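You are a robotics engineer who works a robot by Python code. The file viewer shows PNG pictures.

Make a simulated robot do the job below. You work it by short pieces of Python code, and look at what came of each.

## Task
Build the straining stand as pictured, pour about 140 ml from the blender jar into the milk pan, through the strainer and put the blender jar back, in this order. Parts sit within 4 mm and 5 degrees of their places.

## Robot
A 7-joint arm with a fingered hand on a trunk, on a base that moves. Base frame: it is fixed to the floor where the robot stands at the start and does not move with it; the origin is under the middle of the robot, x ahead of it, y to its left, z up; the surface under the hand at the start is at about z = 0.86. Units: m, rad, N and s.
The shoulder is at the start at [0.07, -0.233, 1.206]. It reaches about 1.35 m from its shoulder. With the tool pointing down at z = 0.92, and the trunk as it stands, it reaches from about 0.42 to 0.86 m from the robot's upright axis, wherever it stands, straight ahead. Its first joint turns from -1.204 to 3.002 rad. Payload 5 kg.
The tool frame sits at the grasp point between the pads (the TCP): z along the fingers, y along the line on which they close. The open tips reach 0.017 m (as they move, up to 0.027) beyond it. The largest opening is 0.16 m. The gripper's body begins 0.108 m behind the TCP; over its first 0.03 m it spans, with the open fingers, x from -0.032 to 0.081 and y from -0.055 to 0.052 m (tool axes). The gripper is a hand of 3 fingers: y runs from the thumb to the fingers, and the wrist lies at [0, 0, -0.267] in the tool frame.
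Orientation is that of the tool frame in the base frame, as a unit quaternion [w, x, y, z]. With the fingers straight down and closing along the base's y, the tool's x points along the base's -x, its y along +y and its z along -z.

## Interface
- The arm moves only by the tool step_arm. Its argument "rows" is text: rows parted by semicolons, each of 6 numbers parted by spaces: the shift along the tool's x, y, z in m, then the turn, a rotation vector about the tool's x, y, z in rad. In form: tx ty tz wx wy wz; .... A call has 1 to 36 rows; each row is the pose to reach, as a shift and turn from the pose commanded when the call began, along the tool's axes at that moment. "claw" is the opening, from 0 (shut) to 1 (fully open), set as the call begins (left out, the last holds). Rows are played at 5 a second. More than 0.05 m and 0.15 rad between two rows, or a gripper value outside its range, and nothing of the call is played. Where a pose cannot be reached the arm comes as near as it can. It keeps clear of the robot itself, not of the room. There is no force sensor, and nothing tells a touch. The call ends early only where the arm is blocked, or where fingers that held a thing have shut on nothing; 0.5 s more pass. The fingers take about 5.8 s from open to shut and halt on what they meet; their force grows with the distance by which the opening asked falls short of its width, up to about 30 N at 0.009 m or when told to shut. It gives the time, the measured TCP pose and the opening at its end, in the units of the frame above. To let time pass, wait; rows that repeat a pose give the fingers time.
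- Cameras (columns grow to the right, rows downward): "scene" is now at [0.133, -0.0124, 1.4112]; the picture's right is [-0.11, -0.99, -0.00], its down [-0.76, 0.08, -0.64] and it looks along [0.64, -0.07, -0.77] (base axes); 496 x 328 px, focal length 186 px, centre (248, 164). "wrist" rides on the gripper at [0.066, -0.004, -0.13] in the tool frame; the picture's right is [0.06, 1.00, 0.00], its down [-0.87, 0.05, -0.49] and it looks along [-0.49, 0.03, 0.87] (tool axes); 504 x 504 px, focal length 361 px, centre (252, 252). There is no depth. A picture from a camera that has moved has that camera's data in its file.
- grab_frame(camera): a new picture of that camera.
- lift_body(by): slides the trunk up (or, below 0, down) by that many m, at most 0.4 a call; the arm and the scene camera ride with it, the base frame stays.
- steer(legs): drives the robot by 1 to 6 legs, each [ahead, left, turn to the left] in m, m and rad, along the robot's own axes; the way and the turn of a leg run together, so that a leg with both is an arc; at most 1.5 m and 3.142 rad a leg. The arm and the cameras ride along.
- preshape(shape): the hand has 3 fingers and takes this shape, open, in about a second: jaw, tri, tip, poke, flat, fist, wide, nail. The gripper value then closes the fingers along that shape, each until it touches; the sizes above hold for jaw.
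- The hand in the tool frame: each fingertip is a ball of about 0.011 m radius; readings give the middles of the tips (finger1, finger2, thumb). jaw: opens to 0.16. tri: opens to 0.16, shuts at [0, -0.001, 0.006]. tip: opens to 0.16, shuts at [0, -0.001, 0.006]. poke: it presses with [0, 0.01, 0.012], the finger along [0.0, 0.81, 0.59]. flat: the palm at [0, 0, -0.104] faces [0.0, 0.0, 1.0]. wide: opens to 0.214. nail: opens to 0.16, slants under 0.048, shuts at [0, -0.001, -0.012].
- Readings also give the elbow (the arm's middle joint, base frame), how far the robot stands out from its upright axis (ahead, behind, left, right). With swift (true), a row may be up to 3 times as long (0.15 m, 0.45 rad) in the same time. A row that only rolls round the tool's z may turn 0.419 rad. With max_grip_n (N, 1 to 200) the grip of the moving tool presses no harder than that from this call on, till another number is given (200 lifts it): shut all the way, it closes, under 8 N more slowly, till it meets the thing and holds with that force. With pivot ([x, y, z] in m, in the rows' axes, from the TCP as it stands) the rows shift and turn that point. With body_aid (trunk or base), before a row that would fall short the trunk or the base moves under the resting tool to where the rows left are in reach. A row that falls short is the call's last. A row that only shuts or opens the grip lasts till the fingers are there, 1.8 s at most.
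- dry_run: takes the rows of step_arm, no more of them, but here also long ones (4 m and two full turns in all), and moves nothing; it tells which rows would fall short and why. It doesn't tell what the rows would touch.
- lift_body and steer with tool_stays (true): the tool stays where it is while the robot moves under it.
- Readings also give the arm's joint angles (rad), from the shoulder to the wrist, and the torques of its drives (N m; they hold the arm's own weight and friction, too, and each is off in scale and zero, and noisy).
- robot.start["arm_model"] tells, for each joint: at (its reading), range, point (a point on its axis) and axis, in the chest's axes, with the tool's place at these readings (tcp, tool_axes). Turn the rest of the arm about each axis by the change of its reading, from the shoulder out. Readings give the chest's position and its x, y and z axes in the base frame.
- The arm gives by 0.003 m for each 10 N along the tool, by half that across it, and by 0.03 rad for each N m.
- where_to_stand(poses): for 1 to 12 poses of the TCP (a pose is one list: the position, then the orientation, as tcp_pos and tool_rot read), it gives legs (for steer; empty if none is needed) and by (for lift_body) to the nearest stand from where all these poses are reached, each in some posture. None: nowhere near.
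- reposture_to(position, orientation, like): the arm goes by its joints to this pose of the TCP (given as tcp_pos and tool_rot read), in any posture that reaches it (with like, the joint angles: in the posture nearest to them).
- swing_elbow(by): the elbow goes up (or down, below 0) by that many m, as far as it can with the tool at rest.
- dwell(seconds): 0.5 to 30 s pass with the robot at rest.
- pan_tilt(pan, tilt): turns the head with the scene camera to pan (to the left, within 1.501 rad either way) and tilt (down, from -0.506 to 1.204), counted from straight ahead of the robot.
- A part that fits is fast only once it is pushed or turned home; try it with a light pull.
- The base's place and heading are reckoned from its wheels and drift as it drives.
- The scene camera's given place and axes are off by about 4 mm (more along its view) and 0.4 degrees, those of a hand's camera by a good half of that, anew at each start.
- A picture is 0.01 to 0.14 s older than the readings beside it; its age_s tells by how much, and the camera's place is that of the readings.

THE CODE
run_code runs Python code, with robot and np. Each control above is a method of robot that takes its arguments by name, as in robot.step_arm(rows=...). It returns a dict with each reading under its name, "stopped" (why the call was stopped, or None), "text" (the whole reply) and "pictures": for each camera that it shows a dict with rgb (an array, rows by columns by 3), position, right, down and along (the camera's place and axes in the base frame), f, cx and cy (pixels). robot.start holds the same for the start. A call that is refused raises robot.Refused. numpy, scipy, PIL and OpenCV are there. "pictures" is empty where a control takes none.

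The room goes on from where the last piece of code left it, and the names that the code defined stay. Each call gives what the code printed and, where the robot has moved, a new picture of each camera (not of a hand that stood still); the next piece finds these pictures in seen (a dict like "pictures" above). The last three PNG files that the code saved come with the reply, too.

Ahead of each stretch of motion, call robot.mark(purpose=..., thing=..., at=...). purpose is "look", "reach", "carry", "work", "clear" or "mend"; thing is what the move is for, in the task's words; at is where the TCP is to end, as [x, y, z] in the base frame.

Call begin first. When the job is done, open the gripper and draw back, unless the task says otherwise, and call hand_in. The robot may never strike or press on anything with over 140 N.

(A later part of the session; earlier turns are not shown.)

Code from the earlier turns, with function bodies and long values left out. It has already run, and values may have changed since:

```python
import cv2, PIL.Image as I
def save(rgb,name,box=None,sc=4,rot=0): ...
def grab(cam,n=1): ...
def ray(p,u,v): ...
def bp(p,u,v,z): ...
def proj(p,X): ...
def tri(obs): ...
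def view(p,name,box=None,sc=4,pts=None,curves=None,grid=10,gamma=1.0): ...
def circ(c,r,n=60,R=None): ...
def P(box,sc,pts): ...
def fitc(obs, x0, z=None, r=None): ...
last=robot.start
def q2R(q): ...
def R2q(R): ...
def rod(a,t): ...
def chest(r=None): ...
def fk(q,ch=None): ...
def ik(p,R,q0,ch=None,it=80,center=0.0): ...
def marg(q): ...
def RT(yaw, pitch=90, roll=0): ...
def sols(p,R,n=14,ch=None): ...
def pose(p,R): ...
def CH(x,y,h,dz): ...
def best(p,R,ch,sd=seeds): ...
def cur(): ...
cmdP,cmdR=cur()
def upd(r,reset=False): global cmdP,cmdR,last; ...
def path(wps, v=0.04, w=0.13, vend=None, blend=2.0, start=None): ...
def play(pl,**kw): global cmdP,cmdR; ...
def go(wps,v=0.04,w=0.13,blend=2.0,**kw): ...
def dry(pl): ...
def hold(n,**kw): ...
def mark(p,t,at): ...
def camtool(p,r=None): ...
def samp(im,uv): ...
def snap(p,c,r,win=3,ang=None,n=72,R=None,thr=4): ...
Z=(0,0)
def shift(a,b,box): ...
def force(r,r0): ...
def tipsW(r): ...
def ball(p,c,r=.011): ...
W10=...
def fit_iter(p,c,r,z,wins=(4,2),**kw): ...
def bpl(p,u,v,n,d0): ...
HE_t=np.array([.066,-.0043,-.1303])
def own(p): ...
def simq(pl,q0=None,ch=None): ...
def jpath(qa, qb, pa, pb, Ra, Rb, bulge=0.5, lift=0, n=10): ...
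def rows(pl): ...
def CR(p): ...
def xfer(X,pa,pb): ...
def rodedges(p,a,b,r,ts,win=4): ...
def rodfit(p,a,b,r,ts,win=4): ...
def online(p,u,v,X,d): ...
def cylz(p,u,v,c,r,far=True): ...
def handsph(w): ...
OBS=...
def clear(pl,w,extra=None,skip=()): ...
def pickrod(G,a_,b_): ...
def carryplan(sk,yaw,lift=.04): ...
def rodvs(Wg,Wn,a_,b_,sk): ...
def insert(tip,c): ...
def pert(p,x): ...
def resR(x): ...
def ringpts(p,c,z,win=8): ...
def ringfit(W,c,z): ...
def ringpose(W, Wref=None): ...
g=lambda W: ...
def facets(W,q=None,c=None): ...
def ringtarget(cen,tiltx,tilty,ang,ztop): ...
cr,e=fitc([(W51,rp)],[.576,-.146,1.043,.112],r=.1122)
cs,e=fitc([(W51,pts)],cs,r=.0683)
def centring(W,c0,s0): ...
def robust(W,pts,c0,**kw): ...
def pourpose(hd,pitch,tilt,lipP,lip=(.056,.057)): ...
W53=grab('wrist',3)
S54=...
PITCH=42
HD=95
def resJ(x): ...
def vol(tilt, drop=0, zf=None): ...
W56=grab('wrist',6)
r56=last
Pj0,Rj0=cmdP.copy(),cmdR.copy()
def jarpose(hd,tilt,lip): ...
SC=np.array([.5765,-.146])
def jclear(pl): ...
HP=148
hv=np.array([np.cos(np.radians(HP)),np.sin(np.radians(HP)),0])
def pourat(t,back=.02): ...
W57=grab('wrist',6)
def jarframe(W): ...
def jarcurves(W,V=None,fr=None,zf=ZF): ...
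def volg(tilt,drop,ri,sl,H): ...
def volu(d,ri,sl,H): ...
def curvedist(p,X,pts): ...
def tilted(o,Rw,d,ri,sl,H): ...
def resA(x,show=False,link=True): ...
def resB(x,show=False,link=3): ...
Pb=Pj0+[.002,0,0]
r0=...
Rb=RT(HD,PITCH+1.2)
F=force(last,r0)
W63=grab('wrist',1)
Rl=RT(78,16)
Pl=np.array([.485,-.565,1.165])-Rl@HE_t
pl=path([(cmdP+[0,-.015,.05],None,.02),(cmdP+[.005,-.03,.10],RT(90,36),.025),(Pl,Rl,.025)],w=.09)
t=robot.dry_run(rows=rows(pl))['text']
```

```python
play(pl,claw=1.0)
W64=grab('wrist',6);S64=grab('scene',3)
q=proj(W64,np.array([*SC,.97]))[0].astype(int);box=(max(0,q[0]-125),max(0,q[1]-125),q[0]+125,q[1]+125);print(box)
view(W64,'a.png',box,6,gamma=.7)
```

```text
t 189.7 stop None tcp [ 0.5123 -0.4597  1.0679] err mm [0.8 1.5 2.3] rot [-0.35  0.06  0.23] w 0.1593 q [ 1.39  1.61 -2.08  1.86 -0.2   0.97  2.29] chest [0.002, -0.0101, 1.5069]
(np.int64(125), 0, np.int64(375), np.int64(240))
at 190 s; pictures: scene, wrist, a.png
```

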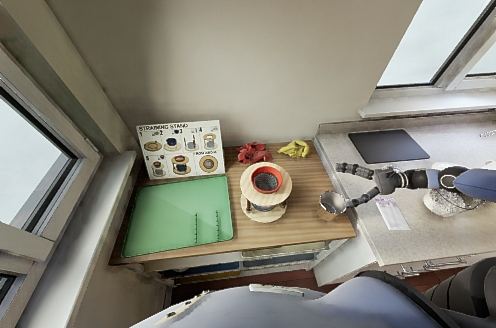

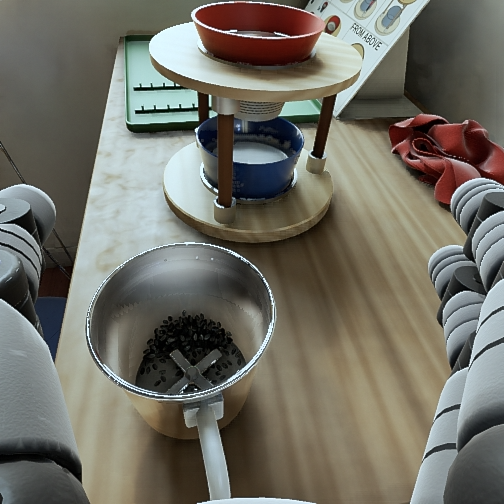

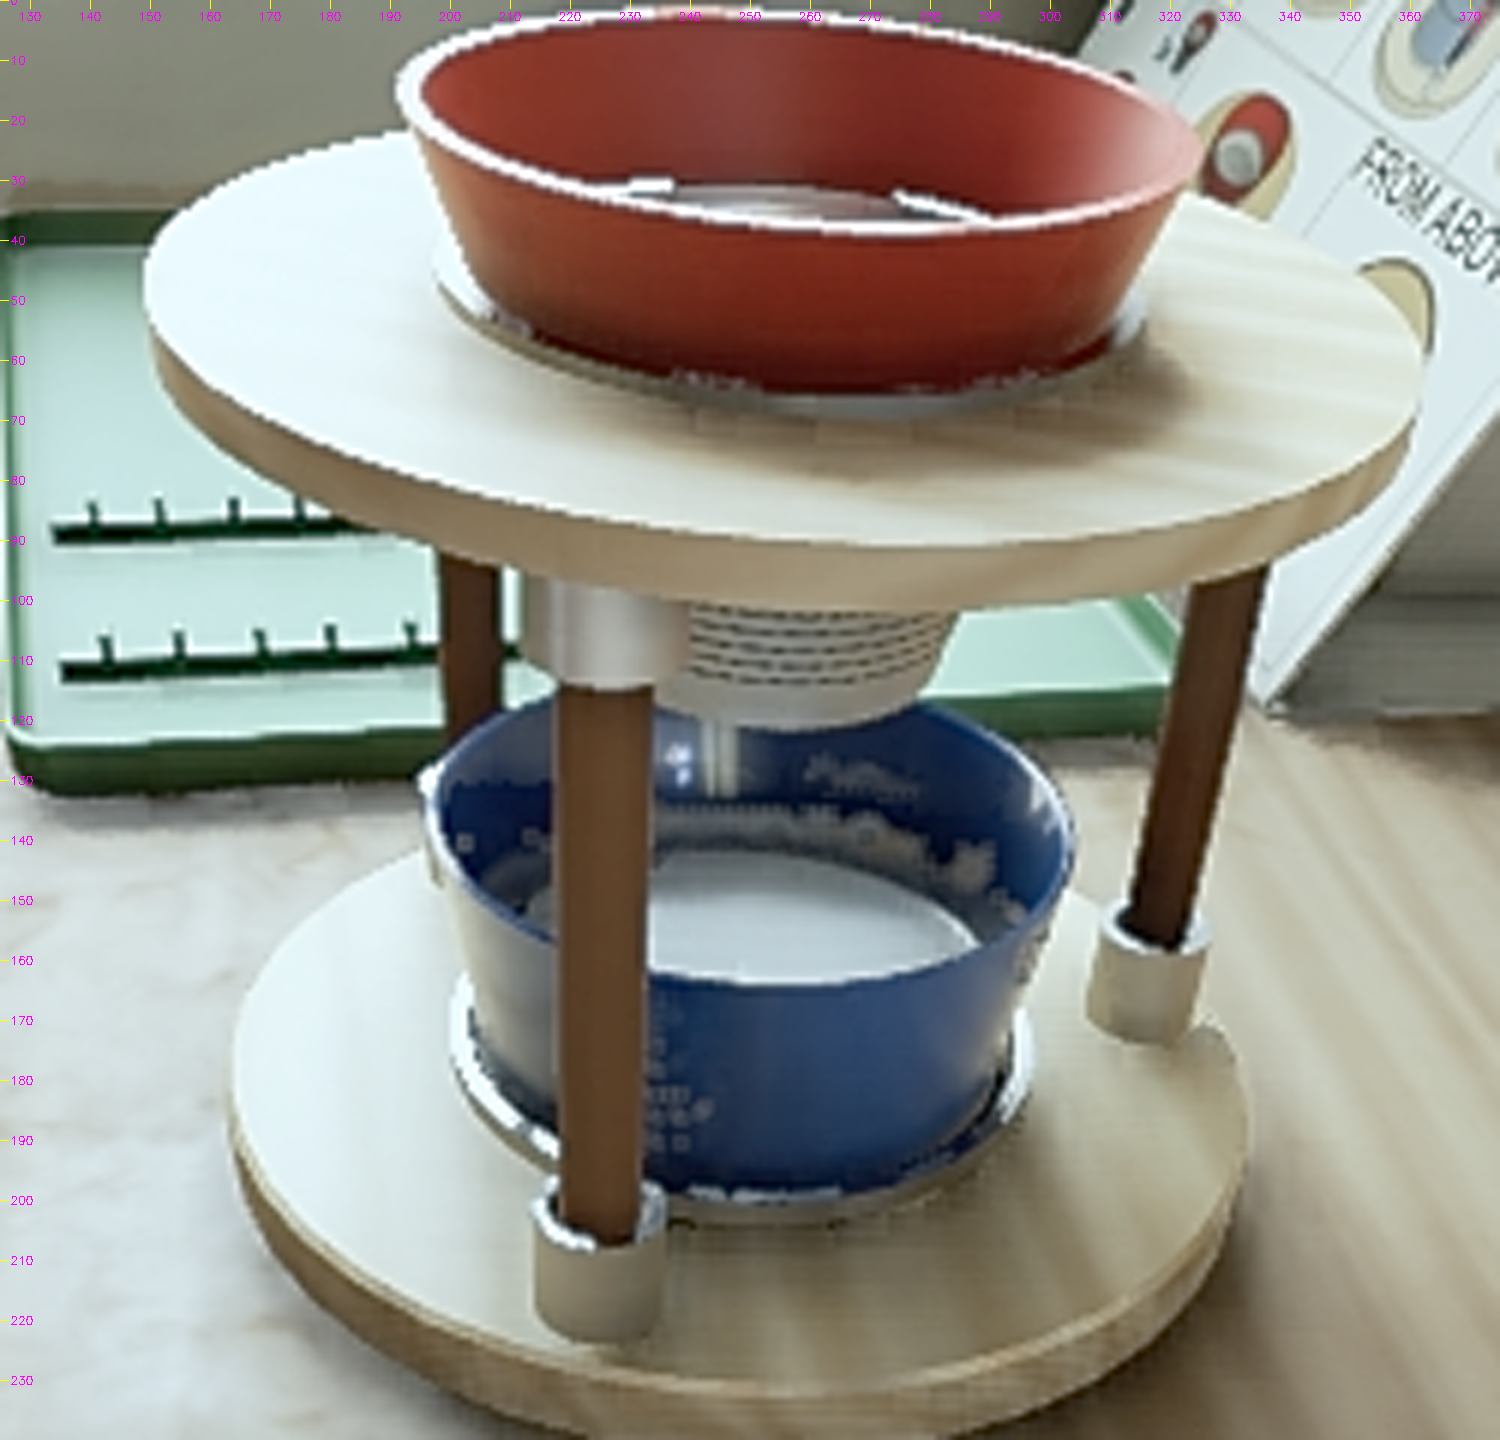

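```python
BX=(125,0)
pan=P(BX,6,[(419,795),(440,750),(500,712),(940,707),(1020,755),(1077,840),(1050,910),(960,962),(790,990),(680,980),(520,935),(450,875)])
c,e=fitc([(W64,pan)],[*SC,.941,.068],z=.941);print('pan',c,e,fitc([(W64,pan)],[*SC,.941,.068],r=.0678))
milk=P(BX,6,[(690,849),(750,848),(810,853),(870,872),(930,900),(980,940)])
# pan's inner shape from the picture with the pan in the hand
rim_o=fitc([(W10,P(Z,3,[(765,128),(219,600),(1297,600),(760,1105),(370,260),(1150,270),(420,1013),(1100,995)]))],[.69,.15,.925,.068],r=.0678)[0]
rim_i=fitc([(W10,P(Z,3,[(765,163),(244,600),(1268,600),(760,1091),(390,283),(1128,292)]))],[.69,.15,.925,.068],z=rim_o[2])[0]
fl=P(Z,3,[(765,225),(430,530),(1090,530),(760,856),(520,315),(1000,325),(540,780)])
for dz_ in (.05,.052,.054): print(dz_,fitc([(W10,fl)],[.69,.15,.87,.057],z=rim_o[2]-dz_)[0])
print(rim_o,rim_i)
for cc in (c,fitc([(W64,pan)],[*SC,.941,.068],r=.0678)[0]):
    zs=[cylz(W64,u,v,cc[:2],.0585)[2] for u,v in milk];print('milk below rim',(cc[2]-np.array(zs)).round(4))
print('ring',fitc([(W64,P(BX,6,[(143,285),(200,205),(380,135),(1250,228),(1380,310),(1424,385),(1350,470),(1150,532),(900,547),(600,518),(350,448),(200,365)]))],[*SC,1.043,.112],r=.1122))
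print('strainer',fitc([(W64,P(BX,6,[(393,92),(460,35),(680,6),(900,22),(1120,85),(1206,158),(1120,212),(900,236),(650,214),(480,165)]))],[*SC,1.07,.068],r=.0683))
print('base',fitc([(W64,P(BX,6,[(228,1085),(270,960),(400,860),(1252,1120),(1200,1250),(1000,1368),(780,1400),(500,1345),(320,1245)]))],[*SC,.882,.117],r=.117))
print('jar',fit_iter(W64,[.482,-.431],.0568,.984,wins=(6,3))[:2])
view(W64,'a.png',(190,110,315,210),11,gamma=.8,curves=[circ([*c[:2],z],.0585,90) for z in (.889,.9025)])
```

```text
pan [ 0.5785 -0.1398  0.941   0.0701] 0.4829646613356686 (array([ 0.5754, -0.1539,  0.9486,  0.0678]), np.float64(0.4829646613356804))
0.05 [0.6876 0.1517 0.8772 0.055 ]
0.052 [0.6884 0.1517 0.8752 0.0557]
0.054 [0.6891 0.1517 0.8732 0.0563]
[0.6886 0.1513 0.9272 0.0678] [0.688  0.1514 0.9272 0.0644]
milk below rim [0.041  0.0406 0.0397 0.0402 0.0397 0.0381]
milk below rim [0.0407 0.0403 0.0394 0.04   0.0399 0.0393]
ring (array([ 0.579 , -0.1443,  1.0441,  0.1122]), np.float64(1.413353539869772))
strainer (array([ 0.5769, -0.1514,  1.0739,  0.0683]), np.float64(1.088260411031753))
base (array([ 0.5794, -0.1478,  0.8855,  0.117 ]), np.float64(0.5297427213181224))
jar (array([ 0.4806, -0.4284,  0.984 ,  0.0555]), np.float64(0.97453809939823))
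at 190 s; pictures: a.png
```

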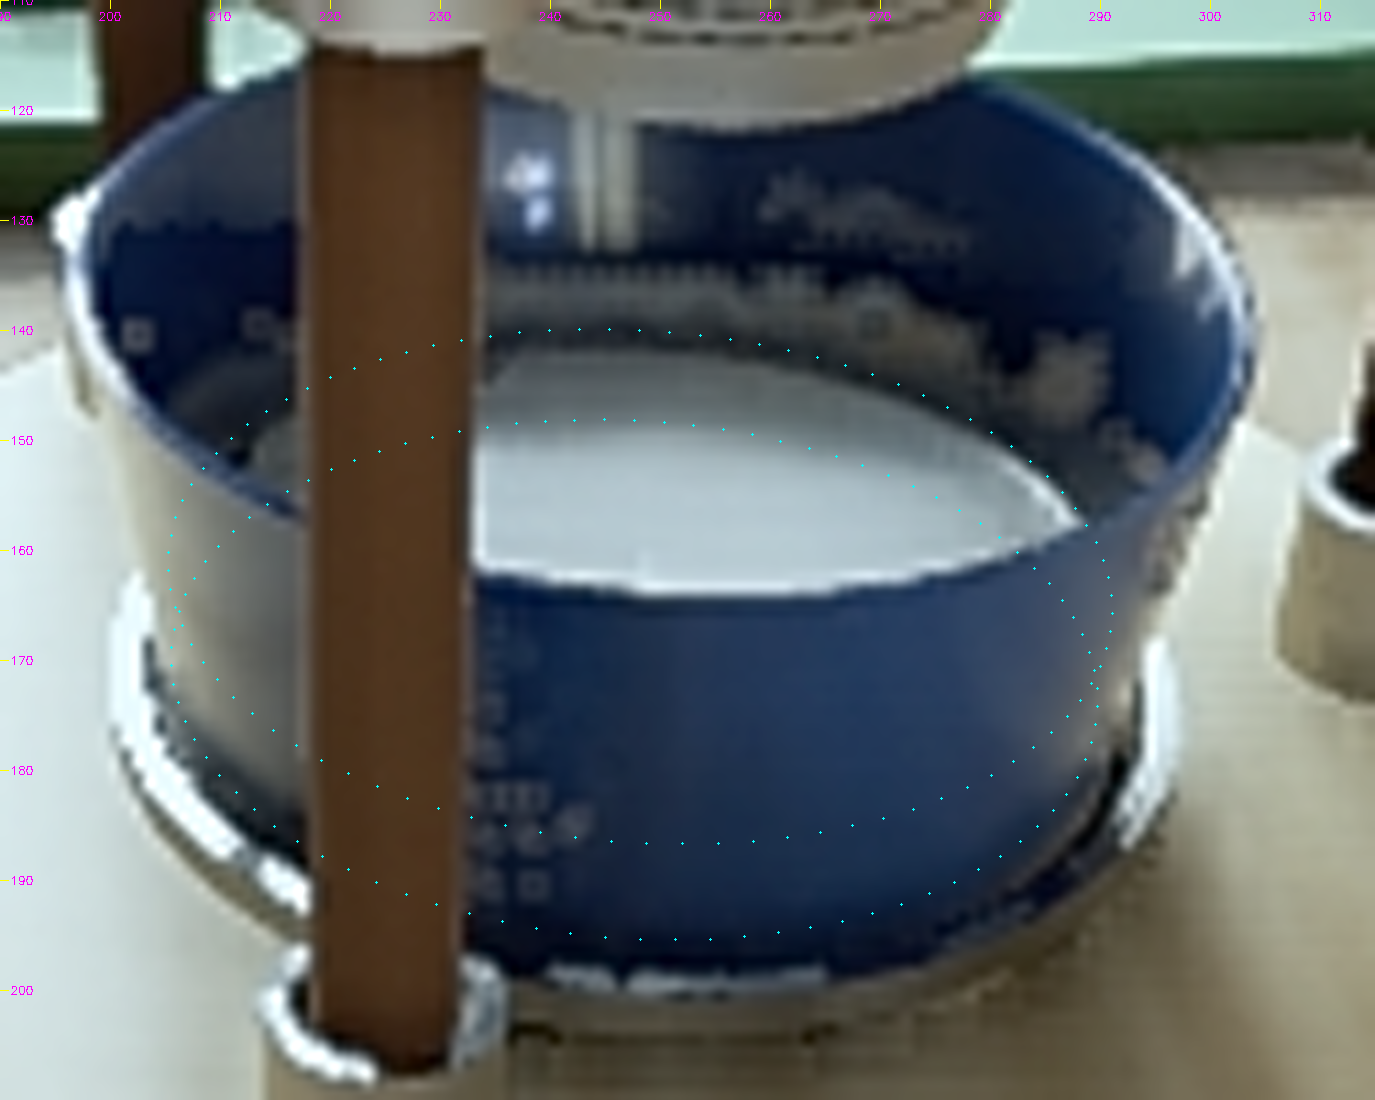

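```python
pts=snap(W53,[.577,-.1448,1.0435],.1122,7,ang=[(-70,10),(58,72),(85,105),(200,222)],n=240);a=robust(W53,pts,cr,r=.1122);print(a)
pts=fit_iter(W53,[.577,-.146],.0683,1.0695,wins=(6,2),ang=[(-85,30),(85,225)],n=144)[2];b=robust(W53,pts,cs,r=.0683);print(b,(b[0]-a[0])[:3]*1000)
print(shift(S54,S64,(245,160,290,200)),shift(S54,S64,(130,120,225,180)),shift(S54,S64,(314,188,340,222)))
view(S64,'a.png',(100,110,400,280),5)
```

```text
(array([ 0.576 , -0.1444,  1.0433,  0.1122]), np.float64(0.3206046446896006), 63)
(array([ 0.5762, -0.1457,  1.0695,  0.0683]), np.float64(0.21874424748452737), 98) [ 0.2878 -1.2755 26.273 ]
(-0.01, 0.05, 0.995) (0.01, 0.05, 0.996) (-0.18, 0.44, 0.614)
at 190 s; pictures: a.png
```

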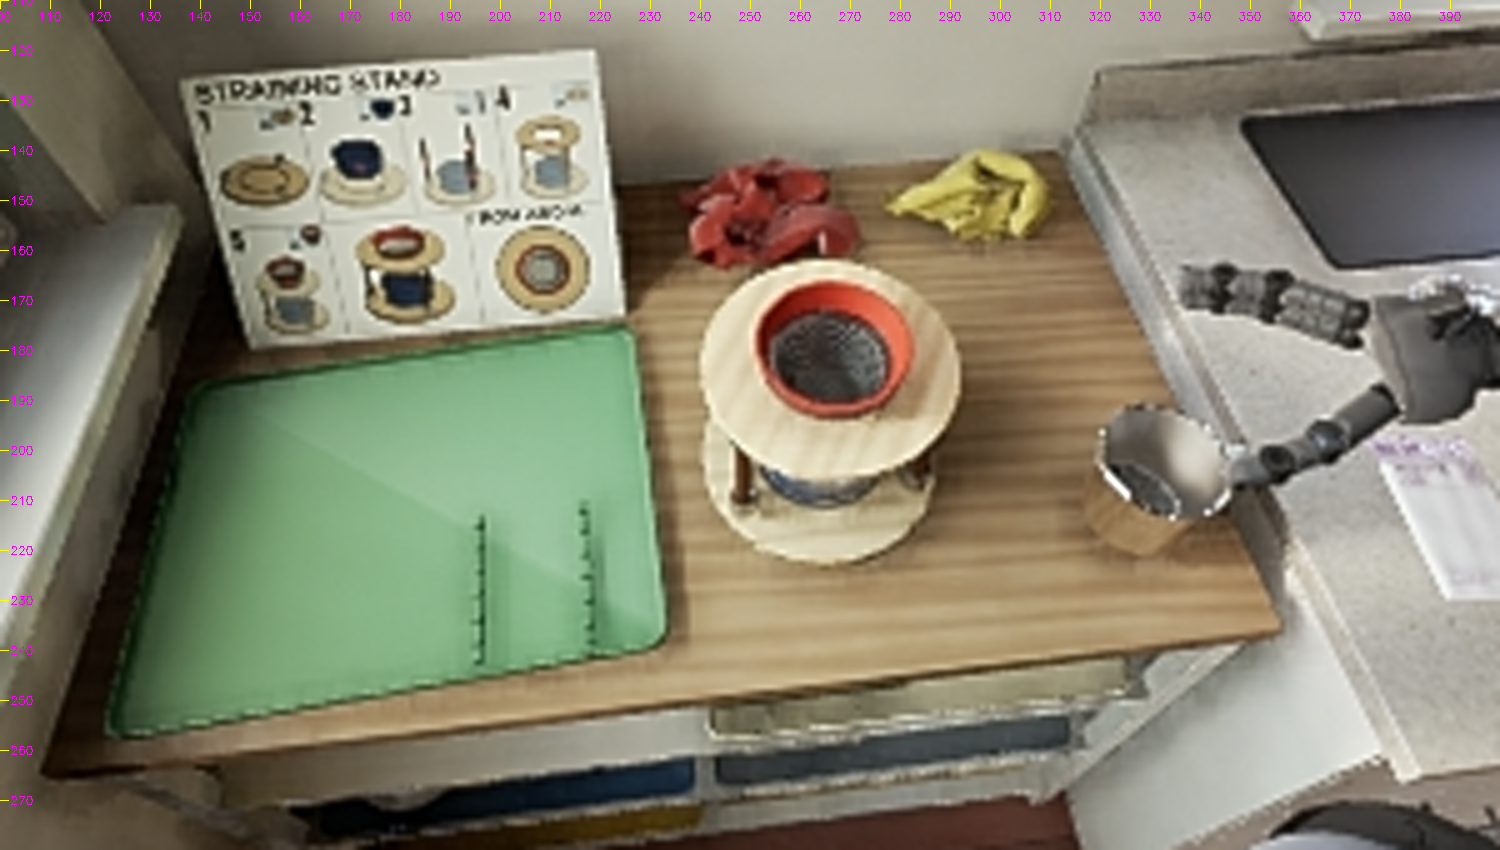

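Request:
hand_in()

```text
Handed in.
```

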